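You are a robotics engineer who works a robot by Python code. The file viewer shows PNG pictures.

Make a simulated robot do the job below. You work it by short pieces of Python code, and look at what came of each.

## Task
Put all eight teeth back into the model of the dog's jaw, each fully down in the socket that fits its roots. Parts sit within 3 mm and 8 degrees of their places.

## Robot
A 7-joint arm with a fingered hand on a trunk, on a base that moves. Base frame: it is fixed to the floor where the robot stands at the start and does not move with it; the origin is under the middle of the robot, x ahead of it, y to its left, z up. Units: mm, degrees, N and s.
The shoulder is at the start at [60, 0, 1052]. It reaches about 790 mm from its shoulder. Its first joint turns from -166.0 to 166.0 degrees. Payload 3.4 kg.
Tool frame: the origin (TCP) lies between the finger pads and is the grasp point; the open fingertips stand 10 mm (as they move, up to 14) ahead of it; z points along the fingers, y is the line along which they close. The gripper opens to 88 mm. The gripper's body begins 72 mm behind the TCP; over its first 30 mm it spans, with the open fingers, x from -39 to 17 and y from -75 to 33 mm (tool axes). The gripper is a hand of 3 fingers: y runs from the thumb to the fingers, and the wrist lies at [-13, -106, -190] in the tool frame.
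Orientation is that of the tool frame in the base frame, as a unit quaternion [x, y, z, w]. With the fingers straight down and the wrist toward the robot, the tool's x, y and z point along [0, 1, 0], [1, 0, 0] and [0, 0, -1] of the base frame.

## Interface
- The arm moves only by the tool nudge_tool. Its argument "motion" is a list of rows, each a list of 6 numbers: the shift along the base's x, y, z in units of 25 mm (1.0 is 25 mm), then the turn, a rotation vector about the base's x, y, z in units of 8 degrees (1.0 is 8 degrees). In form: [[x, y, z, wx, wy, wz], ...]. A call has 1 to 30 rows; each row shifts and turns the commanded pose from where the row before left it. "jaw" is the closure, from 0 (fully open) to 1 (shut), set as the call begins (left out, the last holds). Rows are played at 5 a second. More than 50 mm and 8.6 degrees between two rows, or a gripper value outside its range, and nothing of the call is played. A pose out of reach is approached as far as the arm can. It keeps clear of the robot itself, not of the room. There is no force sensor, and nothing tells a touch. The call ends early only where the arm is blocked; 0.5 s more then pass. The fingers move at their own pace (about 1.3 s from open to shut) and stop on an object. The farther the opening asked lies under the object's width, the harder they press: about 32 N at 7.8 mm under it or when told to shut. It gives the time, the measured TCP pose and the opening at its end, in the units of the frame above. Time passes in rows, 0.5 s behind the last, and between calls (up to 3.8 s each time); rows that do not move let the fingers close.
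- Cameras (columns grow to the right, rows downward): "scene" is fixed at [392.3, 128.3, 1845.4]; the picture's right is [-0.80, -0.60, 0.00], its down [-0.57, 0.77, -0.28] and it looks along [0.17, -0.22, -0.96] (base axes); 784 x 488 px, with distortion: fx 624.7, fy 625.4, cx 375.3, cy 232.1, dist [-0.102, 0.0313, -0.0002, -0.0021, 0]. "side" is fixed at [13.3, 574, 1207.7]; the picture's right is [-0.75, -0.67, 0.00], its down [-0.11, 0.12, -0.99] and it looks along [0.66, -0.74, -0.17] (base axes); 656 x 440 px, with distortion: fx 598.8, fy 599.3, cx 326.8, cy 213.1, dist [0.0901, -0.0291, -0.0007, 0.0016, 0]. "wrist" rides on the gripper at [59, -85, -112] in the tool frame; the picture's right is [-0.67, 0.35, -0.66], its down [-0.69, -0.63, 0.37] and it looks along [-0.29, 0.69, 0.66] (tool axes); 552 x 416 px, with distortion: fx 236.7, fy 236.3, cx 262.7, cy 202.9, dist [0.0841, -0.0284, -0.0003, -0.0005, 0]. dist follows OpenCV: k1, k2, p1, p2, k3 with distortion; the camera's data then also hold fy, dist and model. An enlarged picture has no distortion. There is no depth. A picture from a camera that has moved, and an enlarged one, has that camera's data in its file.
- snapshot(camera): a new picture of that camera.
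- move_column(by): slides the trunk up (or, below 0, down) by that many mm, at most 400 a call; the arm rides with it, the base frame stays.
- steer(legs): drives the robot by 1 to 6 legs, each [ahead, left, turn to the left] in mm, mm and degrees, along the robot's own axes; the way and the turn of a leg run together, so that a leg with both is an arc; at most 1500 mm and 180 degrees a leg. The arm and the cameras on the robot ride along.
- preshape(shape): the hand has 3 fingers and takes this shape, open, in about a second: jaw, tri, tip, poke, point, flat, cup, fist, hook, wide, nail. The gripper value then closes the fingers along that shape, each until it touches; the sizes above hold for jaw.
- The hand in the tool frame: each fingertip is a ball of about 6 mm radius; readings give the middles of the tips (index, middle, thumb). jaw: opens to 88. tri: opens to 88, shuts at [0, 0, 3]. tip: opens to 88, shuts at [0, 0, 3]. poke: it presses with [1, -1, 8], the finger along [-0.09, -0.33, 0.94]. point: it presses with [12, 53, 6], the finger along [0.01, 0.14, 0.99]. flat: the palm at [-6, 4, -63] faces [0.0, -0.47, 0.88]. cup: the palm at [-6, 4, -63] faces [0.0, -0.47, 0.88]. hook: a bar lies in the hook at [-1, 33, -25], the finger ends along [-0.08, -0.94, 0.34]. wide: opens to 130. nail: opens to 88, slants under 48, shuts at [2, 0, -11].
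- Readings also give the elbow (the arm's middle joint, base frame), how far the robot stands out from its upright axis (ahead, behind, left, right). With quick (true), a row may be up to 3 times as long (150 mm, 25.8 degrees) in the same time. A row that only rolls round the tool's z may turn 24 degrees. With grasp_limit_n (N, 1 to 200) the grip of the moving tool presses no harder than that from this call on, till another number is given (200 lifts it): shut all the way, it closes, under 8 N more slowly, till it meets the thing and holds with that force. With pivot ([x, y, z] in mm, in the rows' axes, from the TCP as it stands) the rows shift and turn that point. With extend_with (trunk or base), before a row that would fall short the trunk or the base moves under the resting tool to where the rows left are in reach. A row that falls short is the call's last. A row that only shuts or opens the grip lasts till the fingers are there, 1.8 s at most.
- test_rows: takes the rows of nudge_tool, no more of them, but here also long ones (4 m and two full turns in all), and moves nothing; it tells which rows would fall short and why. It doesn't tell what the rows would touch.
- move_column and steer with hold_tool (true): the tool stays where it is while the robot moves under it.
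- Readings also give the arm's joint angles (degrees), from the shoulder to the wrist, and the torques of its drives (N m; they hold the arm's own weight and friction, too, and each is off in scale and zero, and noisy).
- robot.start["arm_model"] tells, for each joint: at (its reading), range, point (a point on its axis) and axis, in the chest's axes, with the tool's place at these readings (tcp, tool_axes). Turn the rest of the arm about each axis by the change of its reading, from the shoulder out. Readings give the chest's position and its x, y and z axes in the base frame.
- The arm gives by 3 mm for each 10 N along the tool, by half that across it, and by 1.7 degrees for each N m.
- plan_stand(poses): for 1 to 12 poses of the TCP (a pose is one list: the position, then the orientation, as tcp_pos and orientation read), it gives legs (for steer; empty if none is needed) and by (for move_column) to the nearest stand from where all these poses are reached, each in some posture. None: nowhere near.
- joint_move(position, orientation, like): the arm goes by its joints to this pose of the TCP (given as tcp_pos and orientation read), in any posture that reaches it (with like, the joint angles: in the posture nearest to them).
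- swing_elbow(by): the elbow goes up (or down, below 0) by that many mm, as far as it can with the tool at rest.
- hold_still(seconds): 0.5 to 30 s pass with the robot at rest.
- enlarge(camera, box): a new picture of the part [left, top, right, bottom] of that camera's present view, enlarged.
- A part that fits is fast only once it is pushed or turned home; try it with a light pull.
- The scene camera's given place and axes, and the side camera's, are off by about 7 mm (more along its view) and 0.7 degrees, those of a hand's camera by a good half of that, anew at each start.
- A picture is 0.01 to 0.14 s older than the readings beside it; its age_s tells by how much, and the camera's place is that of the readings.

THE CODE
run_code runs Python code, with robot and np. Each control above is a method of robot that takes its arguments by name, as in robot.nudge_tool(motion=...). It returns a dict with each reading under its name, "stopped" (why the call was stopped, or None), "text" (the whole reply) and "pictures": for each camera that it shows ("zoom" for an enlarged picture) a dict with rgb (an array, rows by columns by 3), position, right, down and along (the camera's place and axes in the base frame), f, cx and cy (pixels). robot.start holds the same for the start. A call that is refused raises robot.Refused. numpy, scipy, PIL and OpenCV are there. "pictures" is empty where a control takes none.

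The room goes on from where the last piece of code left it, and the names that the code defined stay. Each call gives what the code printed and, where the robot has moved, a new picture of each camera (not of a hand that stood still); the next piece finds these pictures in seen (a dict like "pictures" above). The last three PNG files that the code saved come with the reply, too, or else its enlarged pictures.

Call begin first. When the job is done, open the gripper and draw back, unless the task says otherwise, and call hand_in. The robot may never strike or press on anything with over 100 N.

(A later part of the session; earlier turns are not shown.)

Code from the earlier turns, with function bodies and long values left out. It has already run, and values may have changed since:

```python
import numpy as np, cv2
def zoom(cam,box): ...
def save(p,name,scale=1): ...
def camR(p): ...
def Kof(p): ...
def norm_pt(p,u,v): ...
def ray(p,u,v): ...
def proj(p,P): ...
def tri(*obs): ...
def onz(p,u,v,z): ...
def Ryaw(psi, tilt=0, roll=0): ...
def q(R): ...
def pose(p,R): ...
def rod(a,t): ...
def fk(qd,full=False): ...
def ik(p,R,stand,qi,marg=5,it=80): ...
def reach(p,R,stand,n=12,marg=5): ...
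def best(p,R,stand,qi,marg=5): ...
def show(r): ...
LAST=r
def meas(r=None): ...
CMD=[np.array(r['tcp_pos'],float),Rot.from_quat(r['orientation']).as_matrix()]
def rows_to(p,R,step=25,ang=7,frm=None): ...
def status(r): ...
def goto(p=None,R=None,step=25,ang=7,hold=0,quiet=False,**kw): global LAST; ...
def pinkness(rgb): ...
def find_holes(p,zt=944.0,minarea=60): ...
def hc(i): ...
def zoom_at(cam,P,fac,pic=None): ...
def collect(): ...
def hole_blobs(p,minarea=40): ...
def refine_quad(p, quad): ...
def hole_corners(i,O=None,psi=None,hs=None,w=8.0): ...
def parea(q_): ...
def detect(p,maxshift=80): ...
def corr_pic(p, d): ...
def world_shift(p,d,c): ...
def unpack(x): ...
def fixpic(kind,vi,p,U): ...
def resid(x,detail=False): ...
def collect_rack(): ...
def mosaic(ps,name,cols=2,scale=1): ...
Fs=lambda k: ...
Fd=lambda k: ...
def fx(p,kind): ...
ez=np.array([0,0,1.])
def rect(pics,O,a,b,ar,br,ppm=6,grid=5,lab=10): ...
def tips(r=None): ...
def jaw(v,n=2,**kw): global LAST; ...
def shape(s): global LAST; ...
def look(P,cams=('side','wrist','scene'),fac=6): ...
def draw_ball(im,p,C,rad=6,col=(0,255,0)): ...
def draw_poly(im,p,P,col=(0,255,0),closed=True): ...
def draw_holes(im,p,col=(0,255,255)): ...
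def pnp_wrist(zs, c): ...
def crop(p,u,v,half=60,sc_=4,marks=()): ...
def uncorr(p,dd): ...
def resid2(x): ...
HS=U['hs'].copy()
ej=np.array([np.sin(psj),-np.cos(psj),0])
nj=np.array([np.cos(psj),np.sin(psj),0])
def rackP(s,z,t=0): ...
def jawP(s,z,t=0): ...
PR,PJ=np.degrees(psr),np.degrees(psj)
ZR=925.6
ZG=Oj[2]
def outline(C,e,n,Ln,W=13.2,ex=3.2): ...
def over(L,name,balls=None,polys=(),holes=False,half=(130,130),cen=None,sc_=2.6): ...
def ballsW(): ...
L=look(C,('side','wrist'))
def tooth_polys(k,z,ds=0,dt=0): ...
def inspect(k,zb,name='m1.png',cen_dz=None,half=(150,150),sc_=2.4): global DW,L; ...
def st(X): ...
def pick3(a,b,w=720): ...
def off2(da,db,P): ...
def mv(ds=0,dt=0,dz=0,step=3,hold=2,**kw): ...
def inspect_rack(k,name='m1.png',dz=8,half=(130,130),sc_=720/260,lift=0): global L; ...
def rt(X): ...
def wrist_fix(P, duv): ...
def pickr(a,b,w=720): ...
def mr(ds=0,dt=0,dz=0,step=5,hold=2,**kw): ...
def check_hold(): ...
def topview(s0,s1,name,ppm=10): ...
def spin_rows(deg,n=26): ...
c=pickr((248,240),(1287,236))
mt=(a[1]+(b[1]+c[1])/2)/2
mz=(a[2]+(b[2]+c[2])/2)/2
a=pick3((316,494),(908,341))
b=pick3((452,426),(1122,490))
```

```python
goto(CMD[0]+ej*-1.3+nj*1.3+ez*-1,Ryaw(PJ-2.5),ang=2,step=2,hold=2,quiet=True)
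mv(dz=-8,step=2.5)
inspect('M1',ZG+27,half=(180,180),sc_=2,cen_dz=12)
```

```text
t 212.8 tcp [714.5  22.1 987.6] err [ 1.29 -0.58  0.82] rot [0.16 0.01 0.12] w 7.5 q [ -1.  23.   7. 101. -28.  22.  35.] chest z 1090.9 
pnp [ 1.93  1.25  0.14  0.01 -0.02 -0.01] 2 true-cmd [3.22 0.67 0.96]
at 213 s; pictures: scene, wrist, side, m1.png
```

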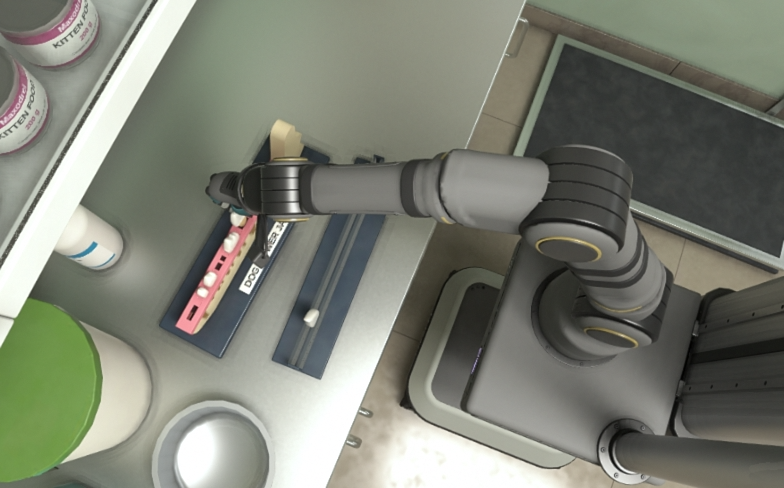

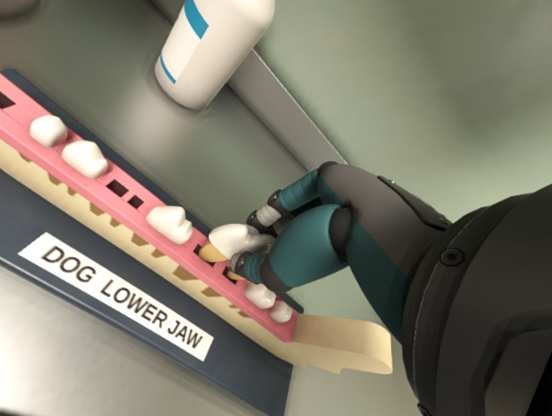

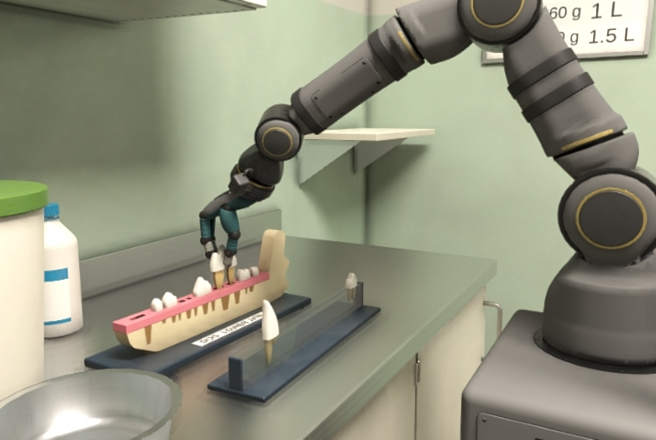

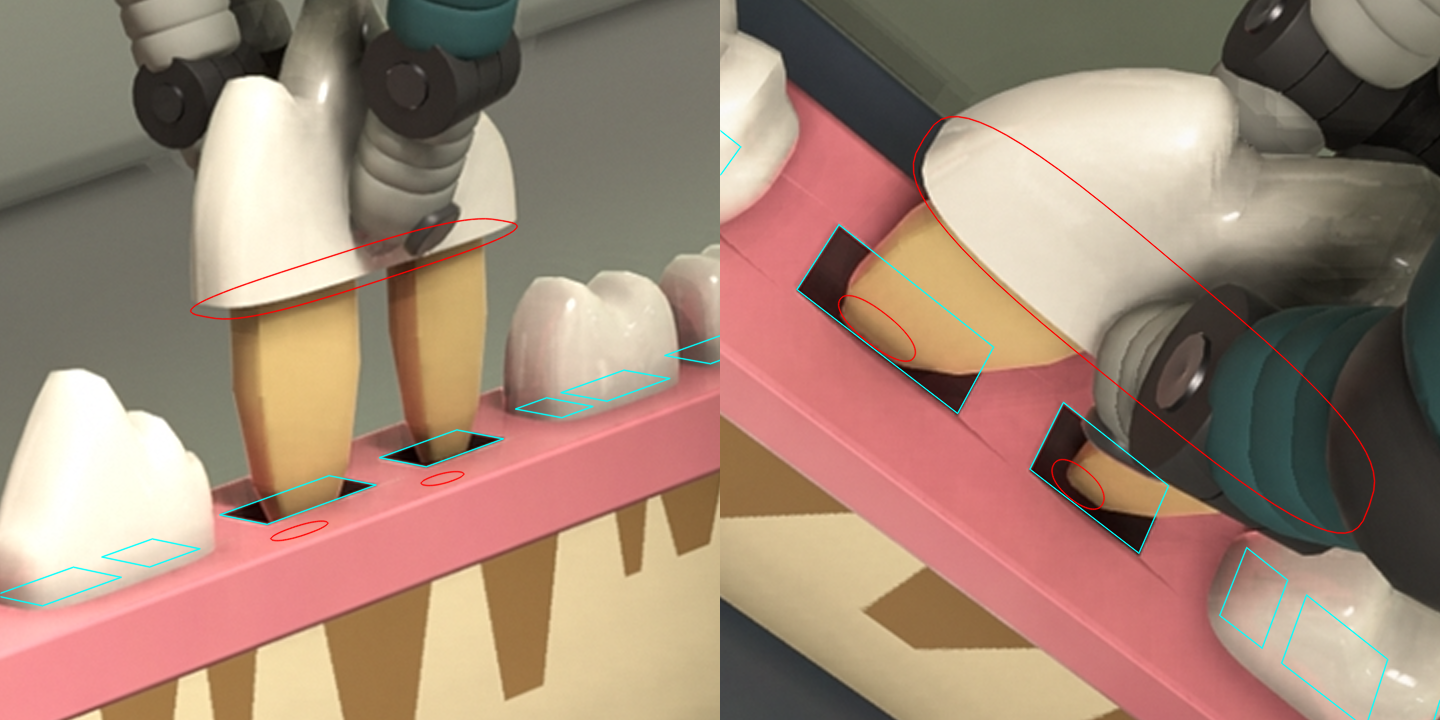

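```python
mv(dz=-18,step=2.5)
inspect('M1',ZG+10,half=(180,180),sc_=2,cen_dz=0)
```

```text
t 214.9 tcp [714.4  22.9 967.5] err [ 1.19  0.22 -1.28] rot [0.32 0.02 0.12] w 6.3 q [ -2.  24.   5. 102. -30.  20.  38.] chest z 1090.9 
pnp [ 1.24  0.06  0.34  0.    0.01 -0.03] 2 true-cmd [ 2.43  0.28 -0.94]
at 215 s; pictures: scene, wrist, side, m1.png
```

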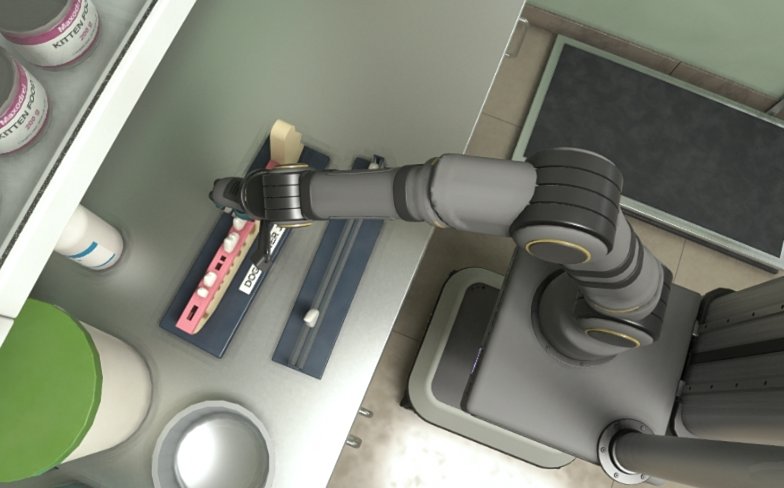

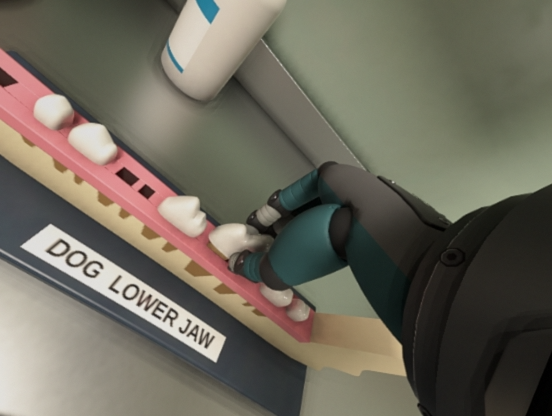

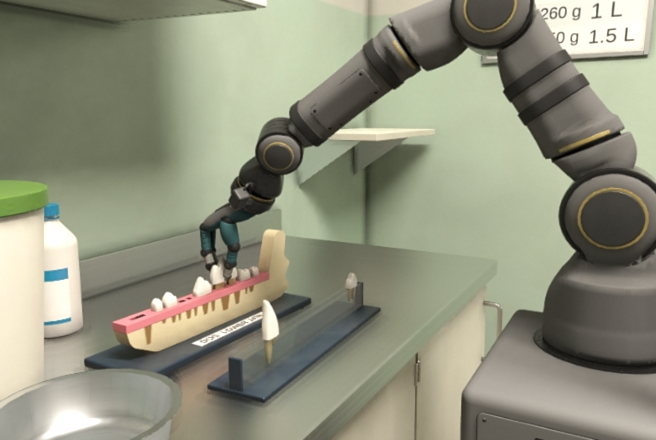

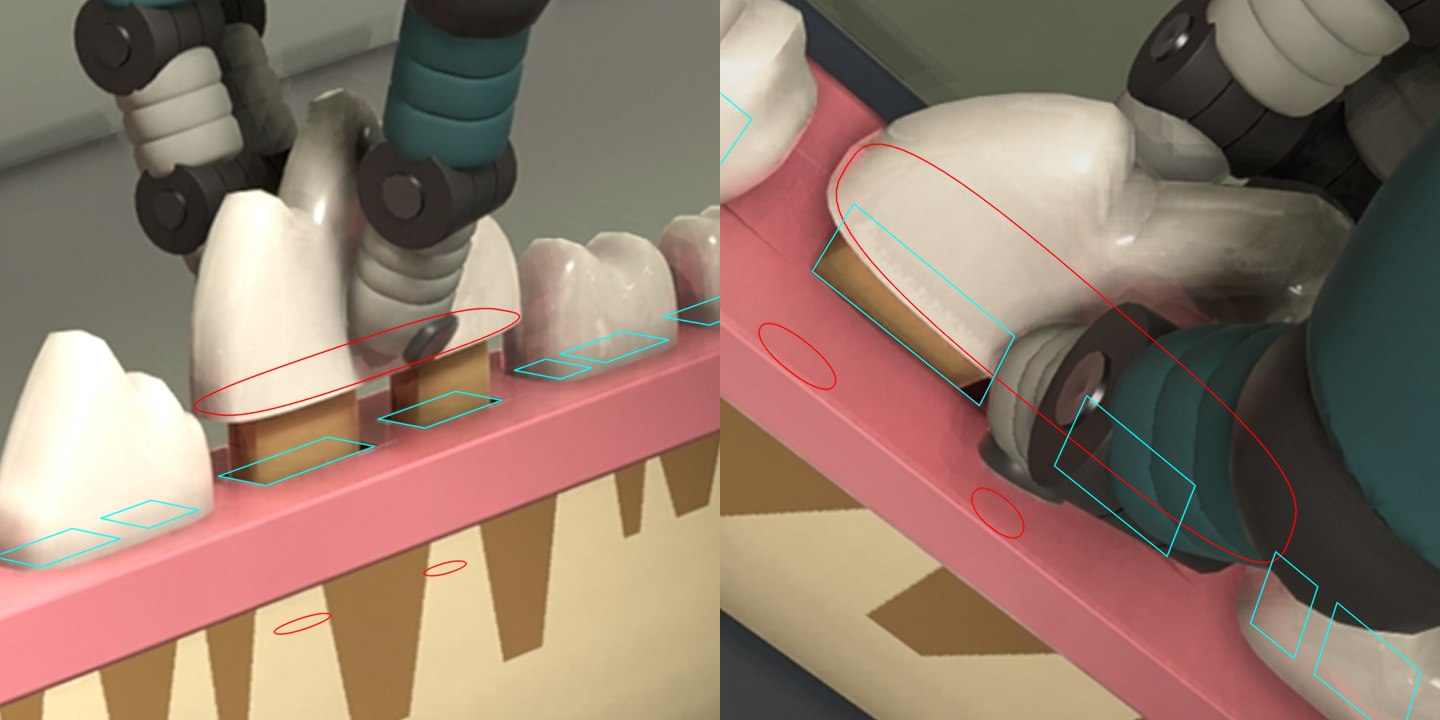

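```python
mv(0.2,0.1,-10.2,step=2)
inspect('M1',ZG,half=(180,180),sc_=2,cen_dz=-6)
```

```text
t 216.6 tcp [713.4  22.4 958.7] err [ 0.06 -0.1   0.12] rot [ 0.09 -0.08 -0.04] w 6.4 q [ -4.  26.   4. 102. -31.  18.  39.] chest z 1090.9 
pnp [ 0.71  0.06 -0.5  -0.02  0.01 -0.02] 2 true-cmd [ 0.77 -0.04 -0.38]
at 217 s; pictures: scene, wrist, side, m1.png
```

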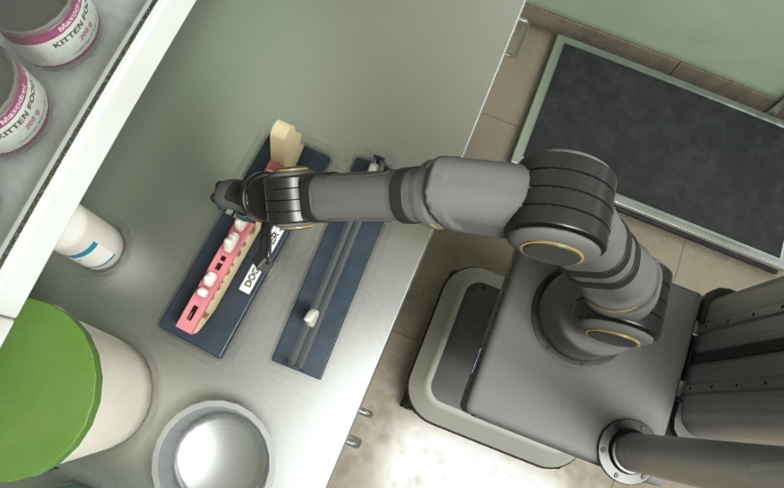

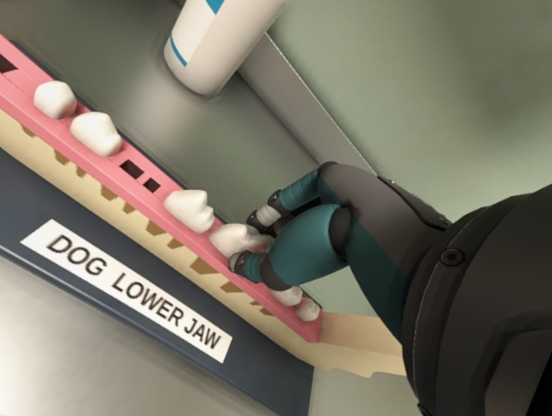

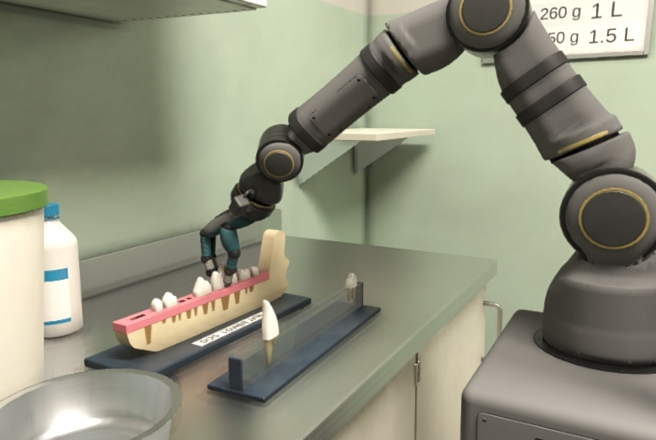

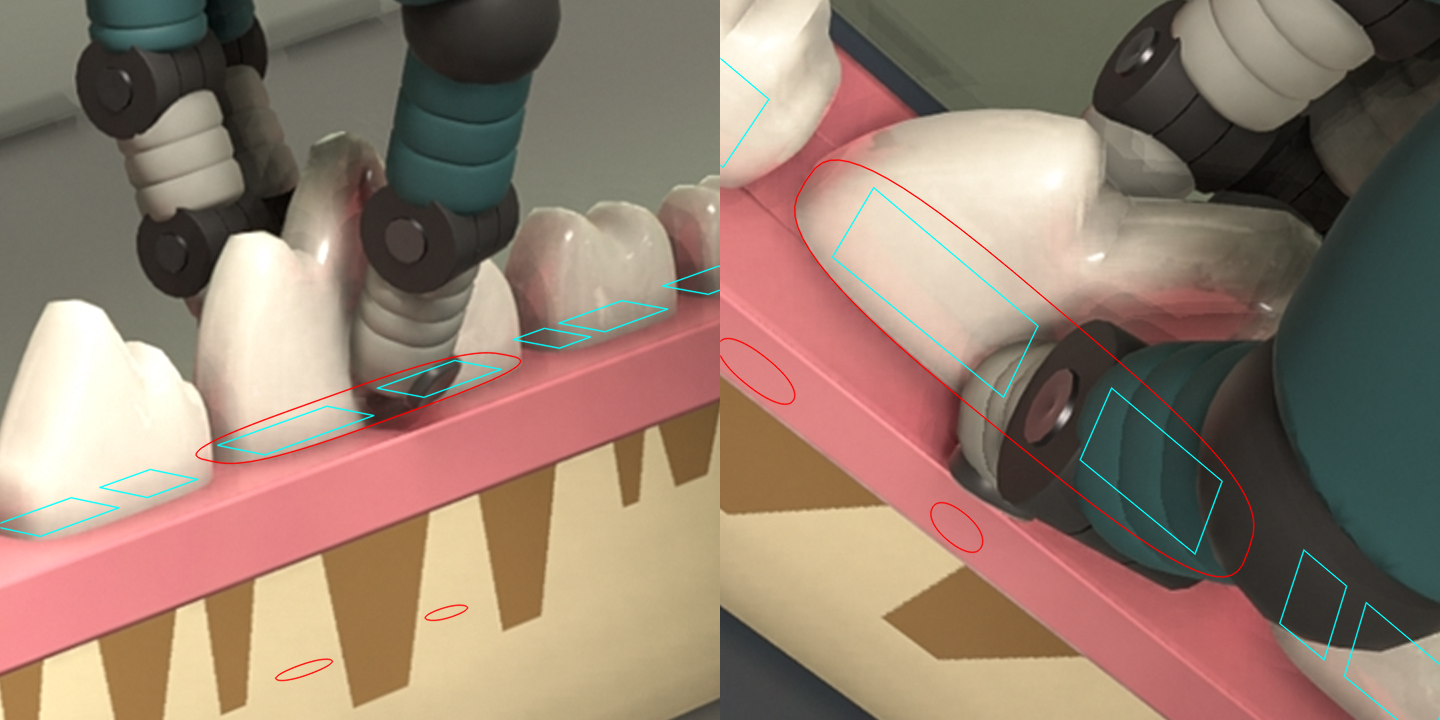

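```python
jaw(0.68,n=3)
mv(dz=40,step=8,hold=0,quiet=True);mv(ds=15,dz=30,step=12,hold=1)
inspect('M1',ZG,'m2.png',cen_dz=-8,half=(170,170),sc_=720/340)
goto(rackP(319.6+1,1020)-[1.5,0,0],Ryaw(PR),step=25)
for dg in (180,-180):
    print(dg,robot.test_rows(motion=spin_rows(dg,24)+[[0,0,-0.8,0,0,0]]*4)['text'])
stand=(168.9,-165,14.1,1091)
for sgn in (1,-1):
    qq=np.array(LAST['joint angles']);worst=0
    for a in range(0,181,10):
        qq,e,pts=ik(CMD[0],Ryaw(PR+sgn*a),stand,qq);worst=max(worst,e)
    print(sgn,worst,qq.round(),pts[3].round(),ik(CMD[0]-[0,0,80],Ryaw(PR+180),stand,qq)[:2])
```

```text
jaw 0.68 w 24.8 [[5.0, 18.6, 5.2], [-9.9, 20.8, 4.1], [-0.2, -20.7, 2.8]] 
t 221.1 tcp [ 716.5    7.9 1027.8] err [ 0.53  0.17 -0.78] rot [ 0.17 -0.15  0.12] w 24.8 q [  4.  19.  11.  99. -21.  28.  27.] chest z 1090.8 
pnp [ 0.41  0.45  0.1   0.02 -0.    0.  ] 2 true-cmd [ 0.94  0.62 -0.67]
t 223.3 tcp [ 607.7 -156.8 1019.4] err [ 0.42 -0.57 -0.6 ] rot [ 0.34 -0.12 -0.15] w 24.8 q [ 32.  -6.   8. 130.  37.  26. -54.] chest z 1090.9 
180 every row is in reach
fingertips at the last pose, as now bent (base frame): [[591.0, -166.0, 935.0], [586.0, -152.0, 935.0], [628.0, -151.0, 936.0]]
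-180 every row is in reach
fingertips at the last pose, as now bent (base frame): [[591.0, -166.0, 935.0], [586.0, -152.0, 935.0], [628.0, -151.0, 936.0]]
1 10.266053161993511 [  47.   46.   58.   80.  -32.  110. -167.] [ 411. -234. 1260.] (array([  44.33,   54.51,   53.76,   80.65,  -36.73,  103.63, -166.78]), np.float64(0.204536558855025))
-1 0.11474732648849516 [152. -52. 115.  76.  24. 110. 142.] [ 407.  -30. 1240.] (array([152.51, -58.6 , 119.49,  80.62,  29.23, 100.18, 142.74]), np.float64(0.21955475769788263))
at 223 s; pictures: scene, wrist, side, m2.png
```

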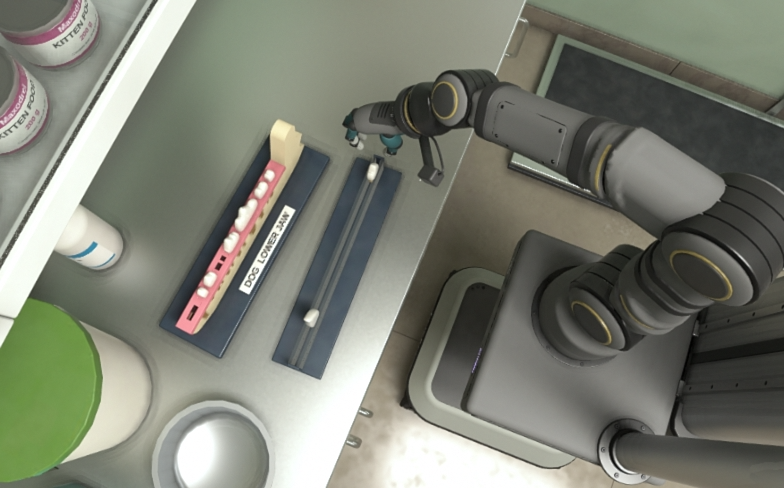

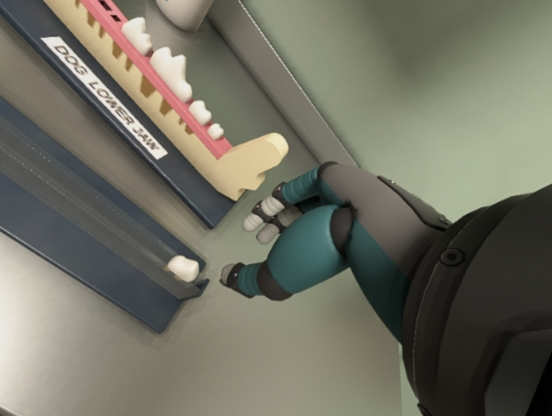

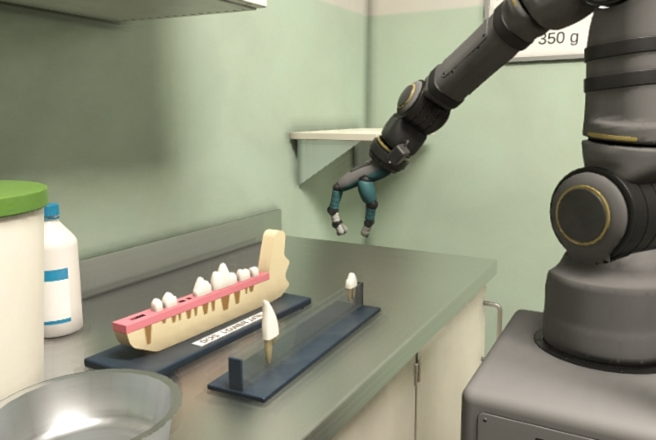

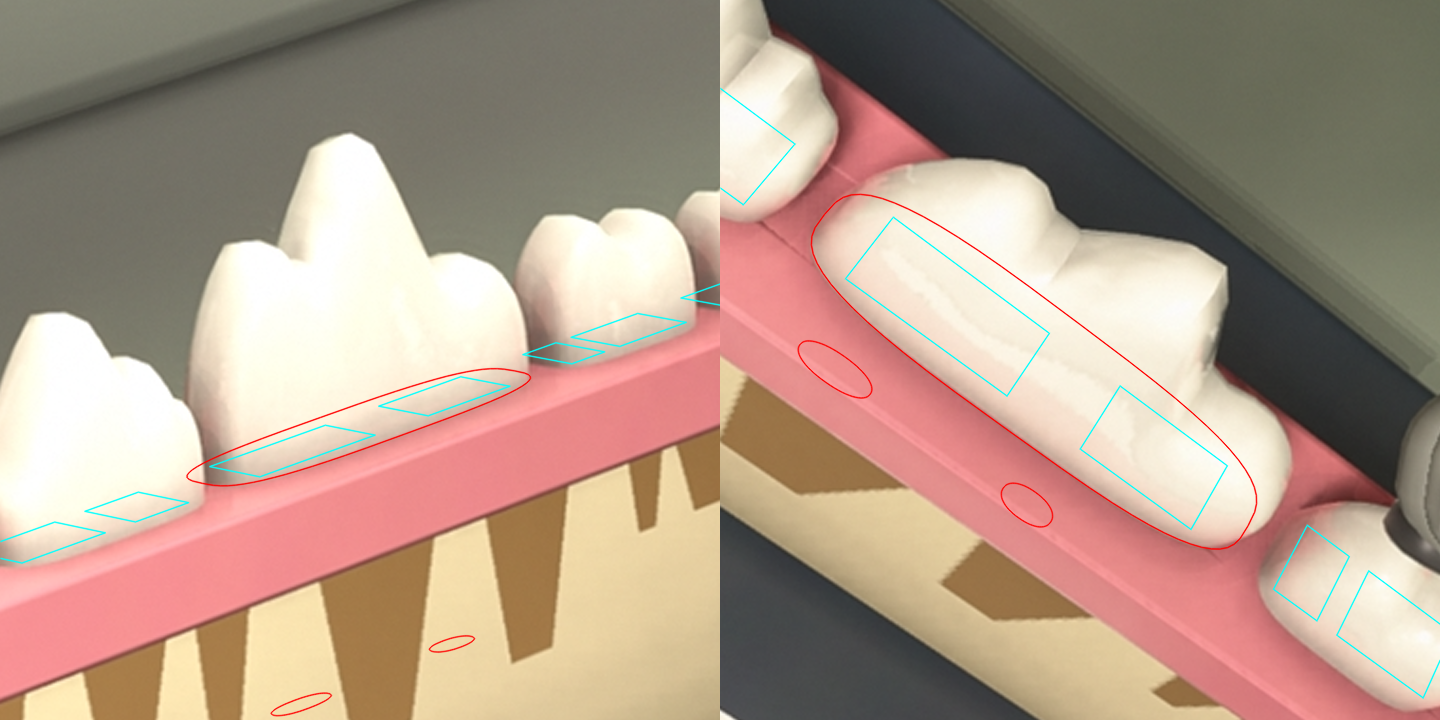

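```python
for a in (-45,-90,-135,-180):
    goto(None,Ryaw(PR+a),ang=5);print(LAST['elbow'])
```

```text
t 225.5 tcp [ 609.1 -155.6 1020.1] err [1.82 0.63 0.1 ] rot [ 0.27 -0.24 -0.37] w 24.8 q [ 65. -10.  54. 130. -26.  28.  56.] chest z 1090.9 
[228.8, -109.4, 1350.2]
t 227.8 tcp [ 609.  -157.1 1020.4] err [ 1.72 -0.87  0.4 ] rot [-0.07 -0.36  0.13] w 24.8 q [ 59.  17.  66. 114. -56.  74. 120.] chest z 1090.9 
[311.8, -194.0, 1335.7]
t 230.1 tcp [ 607.7 -155.7 1019.8] err [ 0.42  0.53 -0.2 ] rot [-0.06 -0.22  0.19] w 24.8 q [ 41.  34.  52.  92. -46. 101. 153.] chest z 1091.4 
[386.6, -202.9, 1296.8]
t 232.3 tcp [ 607.8 -155.9 1019.5] err [ 0.52  0.33 -0.5 ] rot [-0.32 -0.04  0.01] w 24.8 q [ 14.  35.   6.  76. -10. 106. 171.] chest z 1091.6 
[406.6, -147.4, 1287.2]
at 232 s; pictures: scene, wrist, side
```

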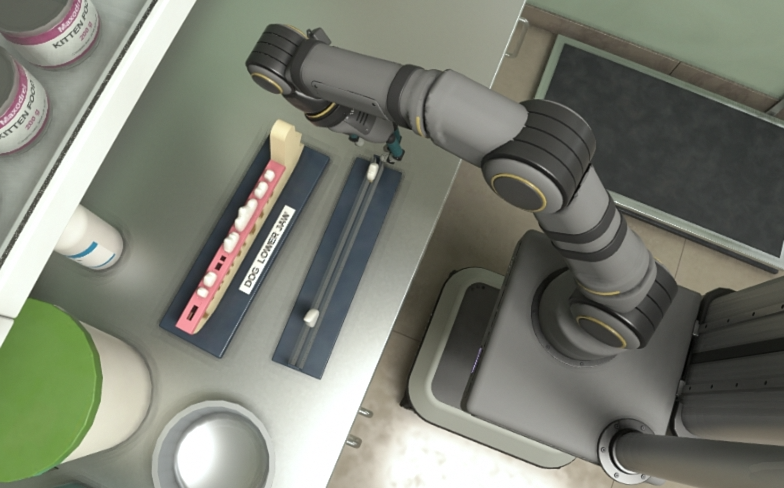

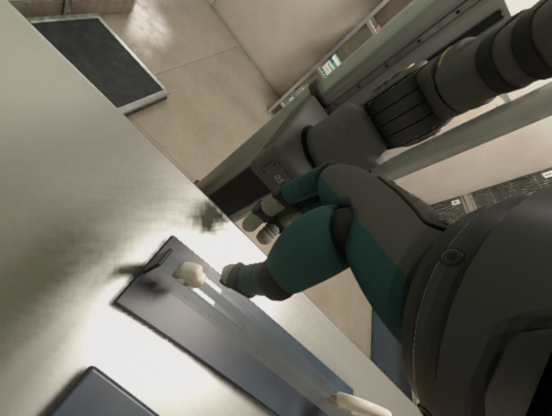

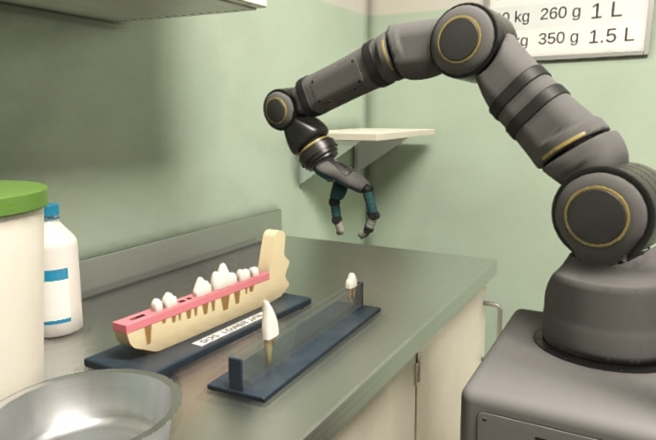

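```python
goto(rackP(319.6+1.5,960)-[1,0,0],step=10,hold=2)
inspect_rack('P3',dz=14,half=(150,150),sc_=2.4)
```

```text
t 234.3 tcp [ 608.5 -157.4  959.9] err [ 0.58 -0.69 -0.1 ] rot [-0.32 -0.04  0.1 ] w 24.8 q [ 12.  40.   2.  79.  -8.  97. 171.] chest z 1091.6 
tcp s,t,z [321.65  -0.58 959.9 ] tips [[5.0, 18.6, 5.2], [-9.9, 20.8, 4.1], [-0.2, -20.7, 2.8]]
at 234 s; pictures: scene, wrist, side, m1.png
```

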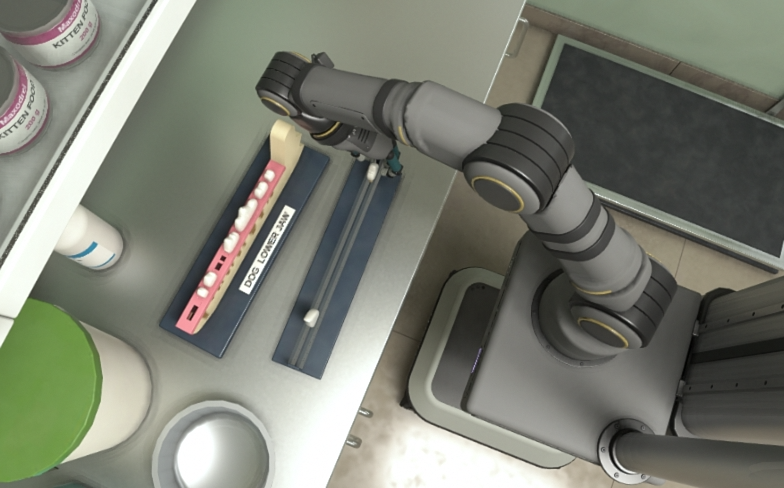

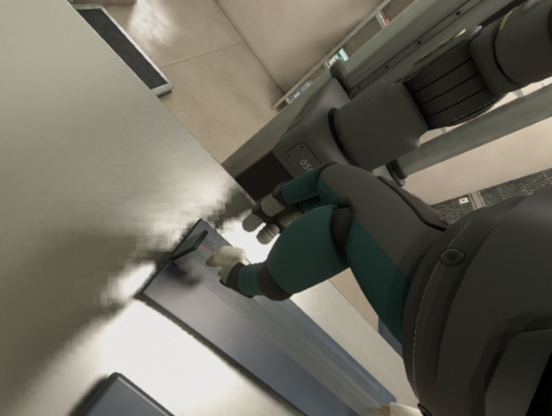

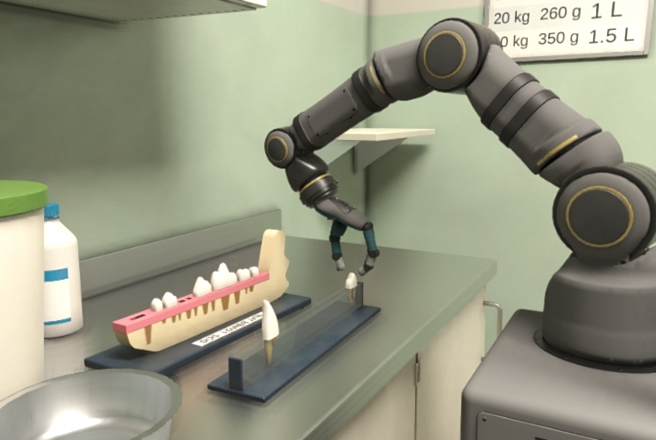

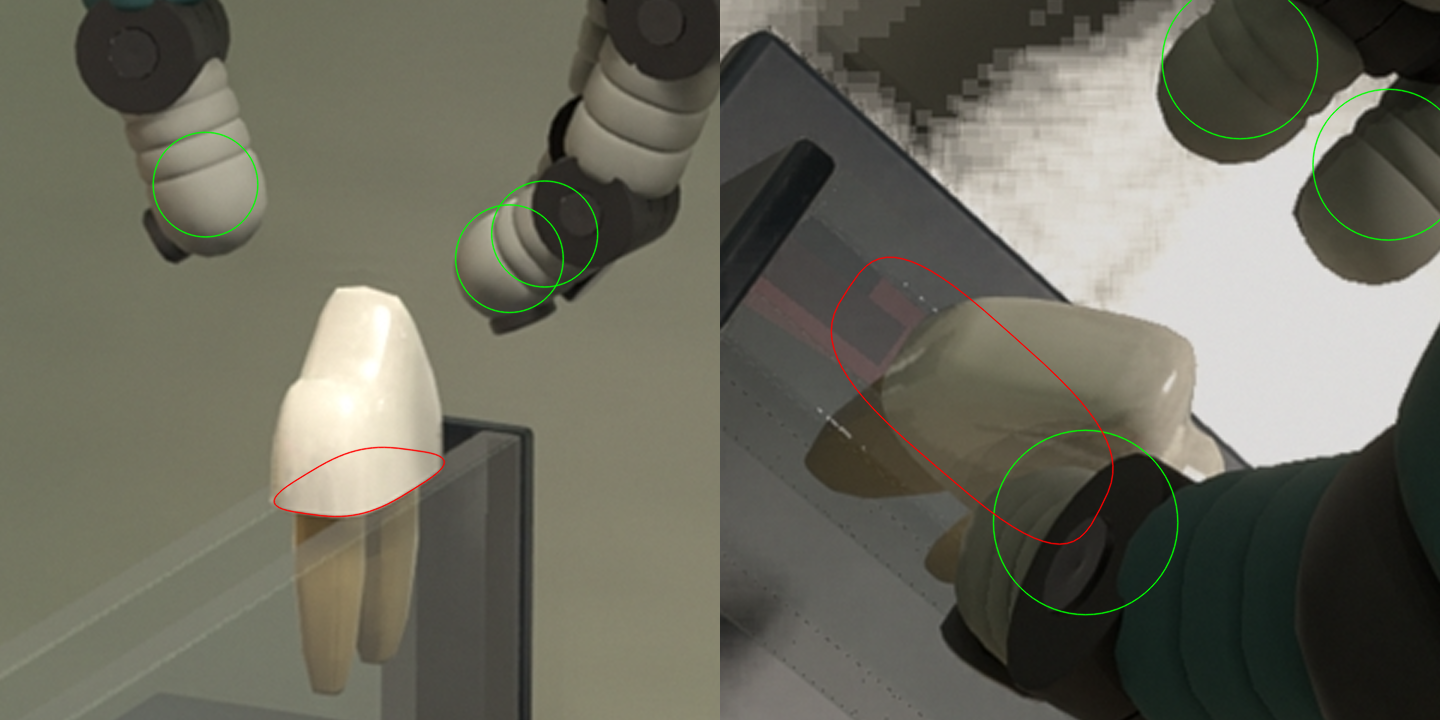

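```python
wrist_fix(rackP(330,ZR),np.array([50,60]))
a=pickr((212,202),(1046,562));c=pickr((510,266),(1372,208))
X=onz(L['wrist2'],1236-720,86,c[2]+0.5);print('index',rt(X))
```

```text
wrist shift s,t 6.137656591143375 -1.067921942881637
rack s,t,z [326.94  21.44 953.67] res 0.39
rack s,t,z [316.36 -19.73 953.66] res 0.17
index [331.83 -18.69 954.16]
at 234 s; pictures: none, as the robot has not moved
```

```python
mr(-5.3,-0.8,-3,hold=0,quiet=True);mr(dz=-16.2)
inspect_rack('P3',dz=8,half=(150,150),sc_=2.4)
```

```text
t 236.4 tcp [ 606.6 -152.   940.6] err [ 0.85 -0.19 -0.2 ] rot [-0.23 -0.11  0.1 ] w 24.8 q [  9.  41.  -0.  81.  -6.  94. 171.] chest z 1091.6 
tcp s,t,z [315.94  -0.99 940.6 ] tips [[5.0, 18.6, 5.2], [-9.9, 20.8, 4.1], [-0.2, -20.7, 2.8]]
at 236 s; pictures: scene, wrist, side, m1.png
```

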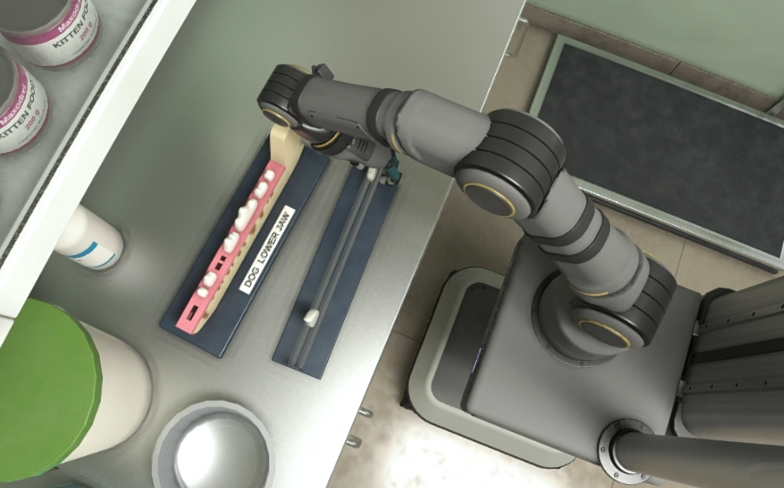

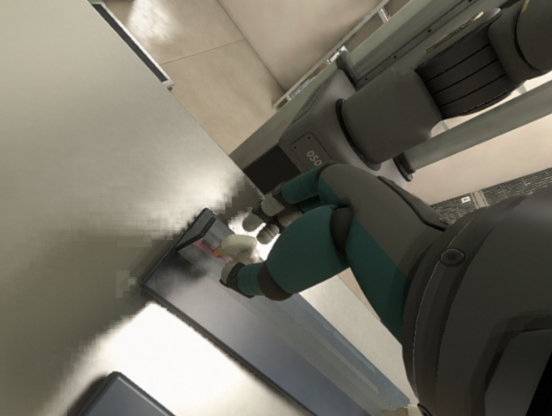

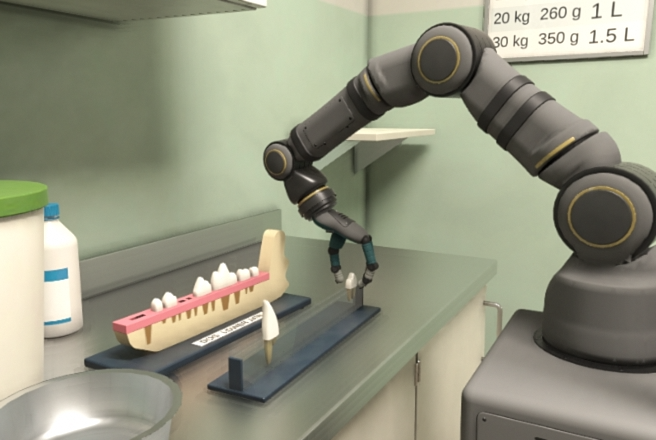

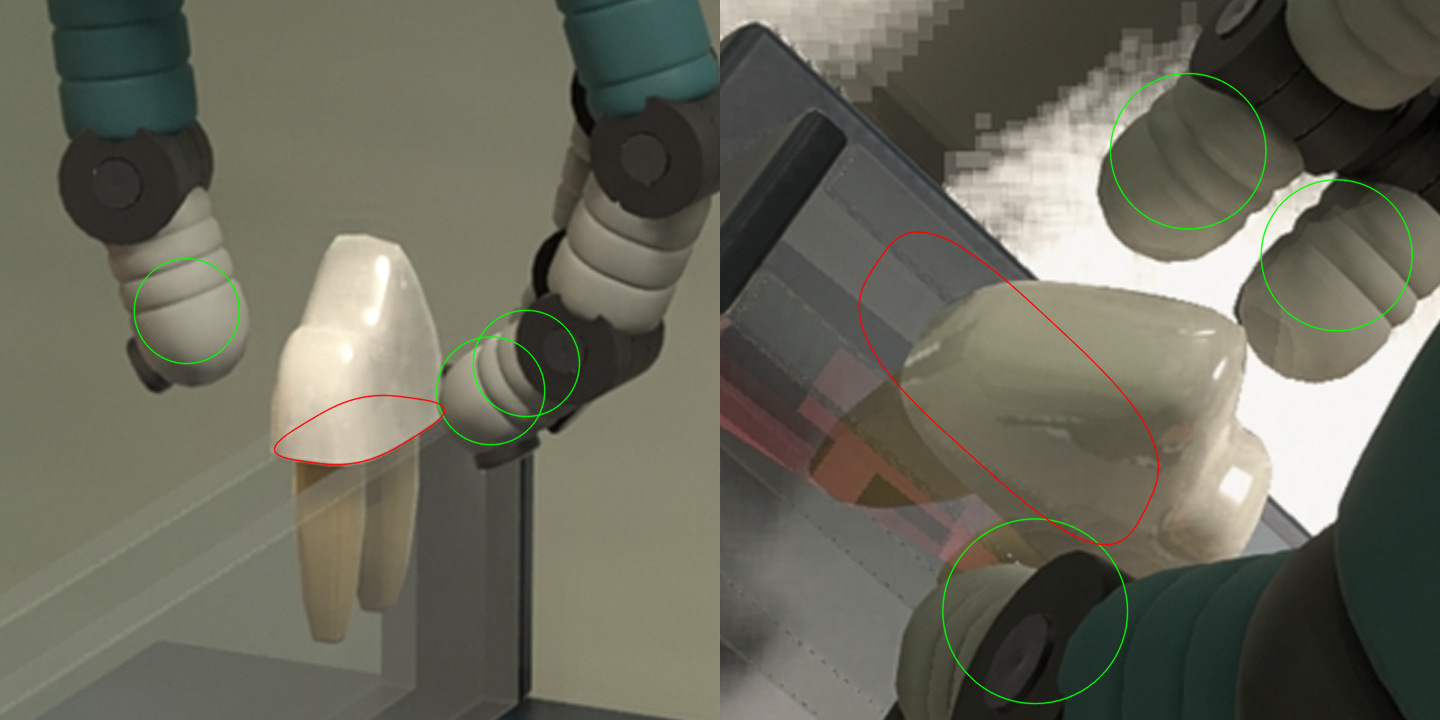

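```python
wrist_fix(rackP(330,ZR),np.array([42,64]))
a=pickr((194,333),(989,668));c=pickr((494,400),(1313,307))
X=onz(L['wrist2'],1175-720,185,c[2]+0.5);print('index',rt(X))
if abs(a[0]-321.3)<1.6:
    jaw(0.76);jaw(1.0,n=6,grasp_limit_n=9)
    inspect_rack('P3',dz=3,half=(150,150),sc_=2.4)
```

```text
wrist shift s,t 5.273025875484935 -1.6110295163447537
rack s,t,z [320.14  20.95 933.91] res 0.09
rack s,t,z [309.98 -20.3  934.02] res 0.27
index [325.43 -18.62 934.52]
jaw 0.76 w 22.1 [[5.0, 14.7, 3.3], [-9.2, 15.8, 2.8], [-0.4, -15.1, 2.1]] 
jaw 1.0 w 4.7 [[5.4, 9.3, 4.0], [-9.4, 7.8, 4.1], [-0.2, -10.6, 2.7]] 
tcp s,t,z [315.94  -1.41 941.1 ] tips [[5.4, 9.3, 4.0], [-9.4, 7.8, 4.1], [-0.2, -10.6, 2.7]]
at 239 s; pictures: scene, wrist, side, m1.png
```

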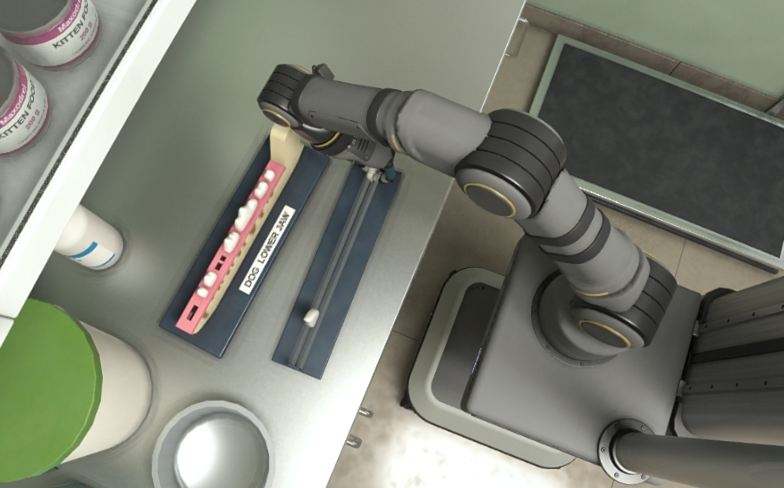

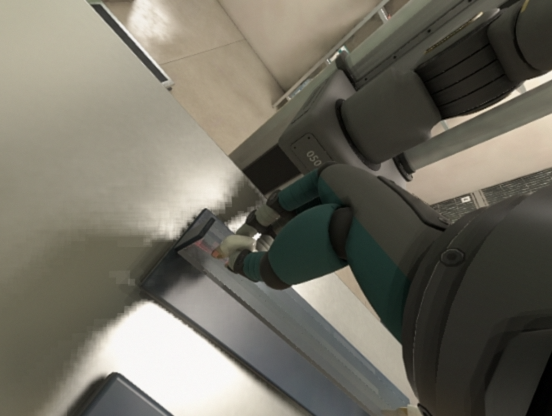

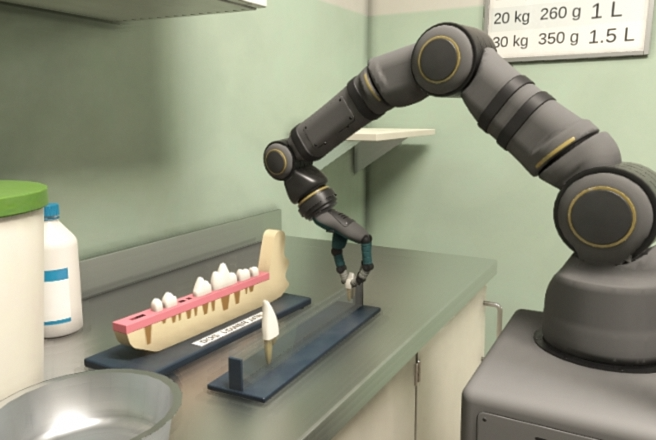

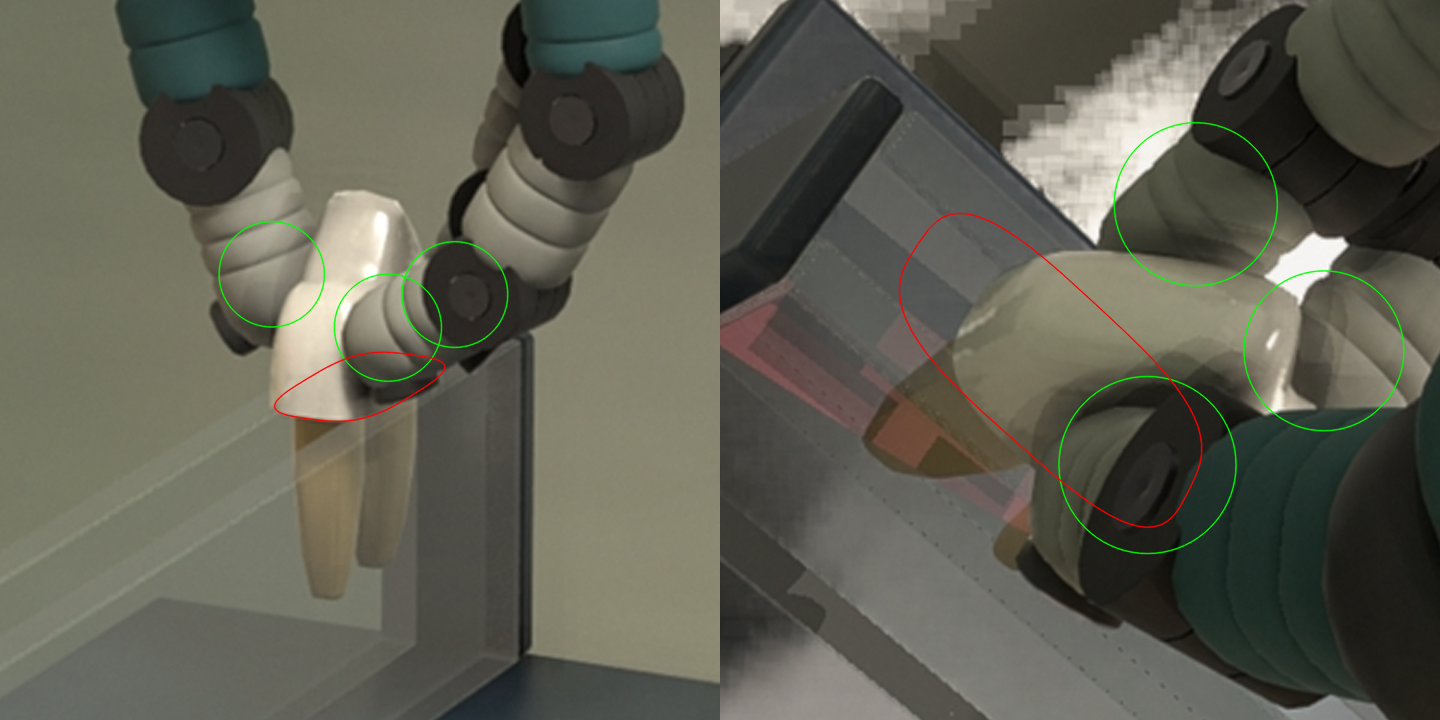

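```python
mr(dz=28,hold=0,quiet=True);mr(dz=25,step=10,hold=2);print(tips())
inspect_rack('P3',dz=0,lift=53,half=(150,150),sc_=2.4)
```

```text
t 241.9 tcp [ 607.2 -153.1  992.7] err [ 1.45 -1.29 -1.1 ] rot [-0.32 -0.04  0.1 ] w 4.6 q [  9.  36.  -1.  78.  -6. 102. 170.] chest z 1091.6 
[[  6.2   8.8   4.3]
 [ -9.4   7.8   4.1]
 [ -0.2 -10.6   2.7]]
tcp s,t,z [317.16  -0.7  992.7 ] tips [[6.2, 8.8, 4.3], [-9.4, 7.8, 4.1], [-0.2, -10.6, 2.7]]
at 242 s; pictures: scene, wrist, side, m1.png
```

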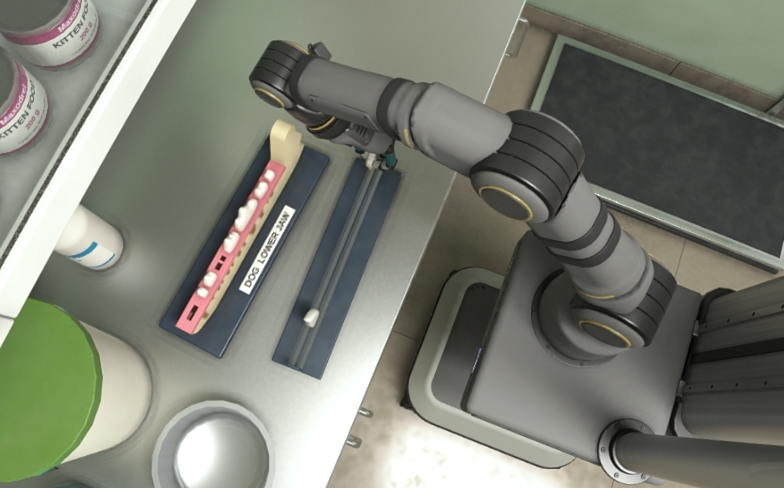

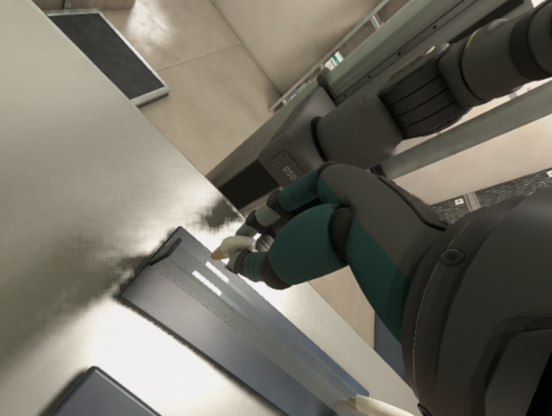

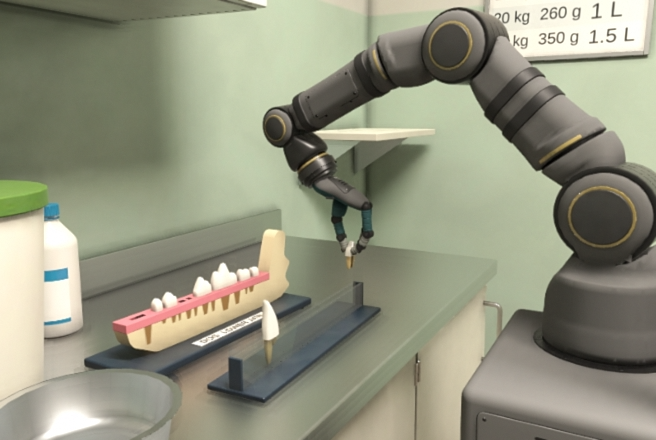

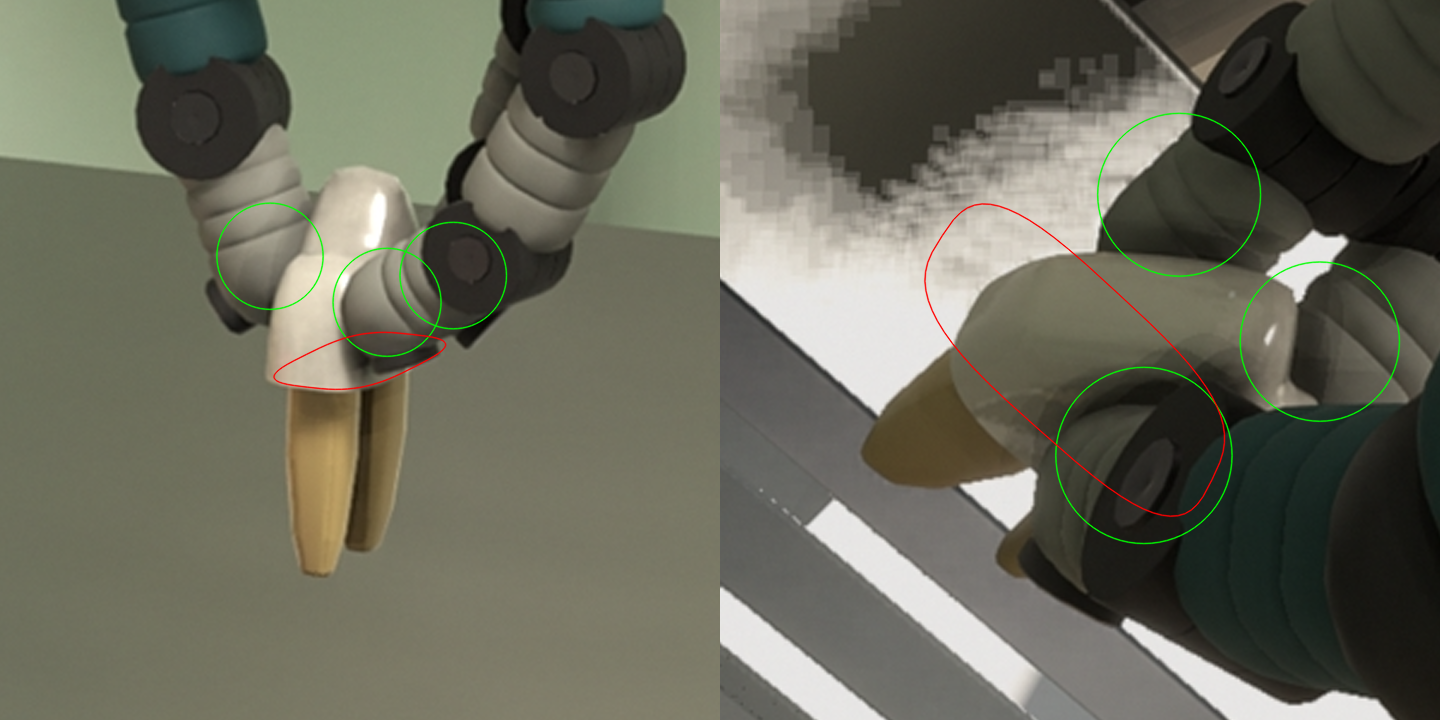

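```python
def check_hold():
    w=LAST['grip_width'];t_=tips()
    if t_[0,1]-t_[2,1]<15.5: raise RuntimeError('tooth lost? width %s %s'%(w,t_))
mr(dz=1020-CMD[0][2],step=12,hold=0,quiet=True)
for a in (-135,-90,-45,0):
    goto(None,Ryaw(PR+a),ang=4.5);check_hold()
goto(jawP(112.69-1,1035,-60),Ryaw(PJ),step=20,quiet=True)
goto(jawP(112.69-1,1030)-[2.2,0,0],step=15,quiet=True)
goto(jawP(112.69-1,ZG+22+8+15)-[2.2,0,0],step=8,hold=2)
inspect('P3',ZG+30,half=(150,150),sc_=2.4,cen_dz=13)
```

```text
t 245.3 tcp [ 606.1 -152.7 1019.7] err [ 0.35 -0.89 -0.3 ] rot [ 0.    0.   -0.29] w 4.7 q [  4.  24.   3.  92. -27.  91. 140.] chest z 1091.6 
t 247.6 tcp [ 606.3 -152.6 1019.5] err [ 0.55 -0.79 -0.5 ] rot [-0.2  -0.26 -0.21] w 6.7 q [  4.   8.   6. 114. -42.  66. 112.] chest z 1091.6 
t 250.1 tcp [ 605.  -152.5 1019.8] err [-0.75 -0.69 -0.2 ] rot [0.2  0.11 0.09] w 6.7 q [  7.  -6.   1. 130. -42.  32.  69.] chest z 1091.6 
t 252.7 tcp [ 606.1 -151.9 1020.2] err [ 0.35 -0.09  0.2 ] rot [ 0.11 -0.23 -0.15] w 6.8 q [-19.  -8. -40. 130.  23.  23. -41.] chest z 1091.6 
t 258.9 tcp [699.2 100.1 989.1] err [0.62 0.94 0.32] rot [ 0.1  -0.23  0.05] w 6.3 q [-24.  26. -10.  95. -20.  25.  36.] chest z 1091.6 
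pnp [0. 0. 0. 0. 0. 0.] 0 true-cmd [0.62 0.94 0.32]
at 259 s; pictures: scene, wrist, side, m1.png
```

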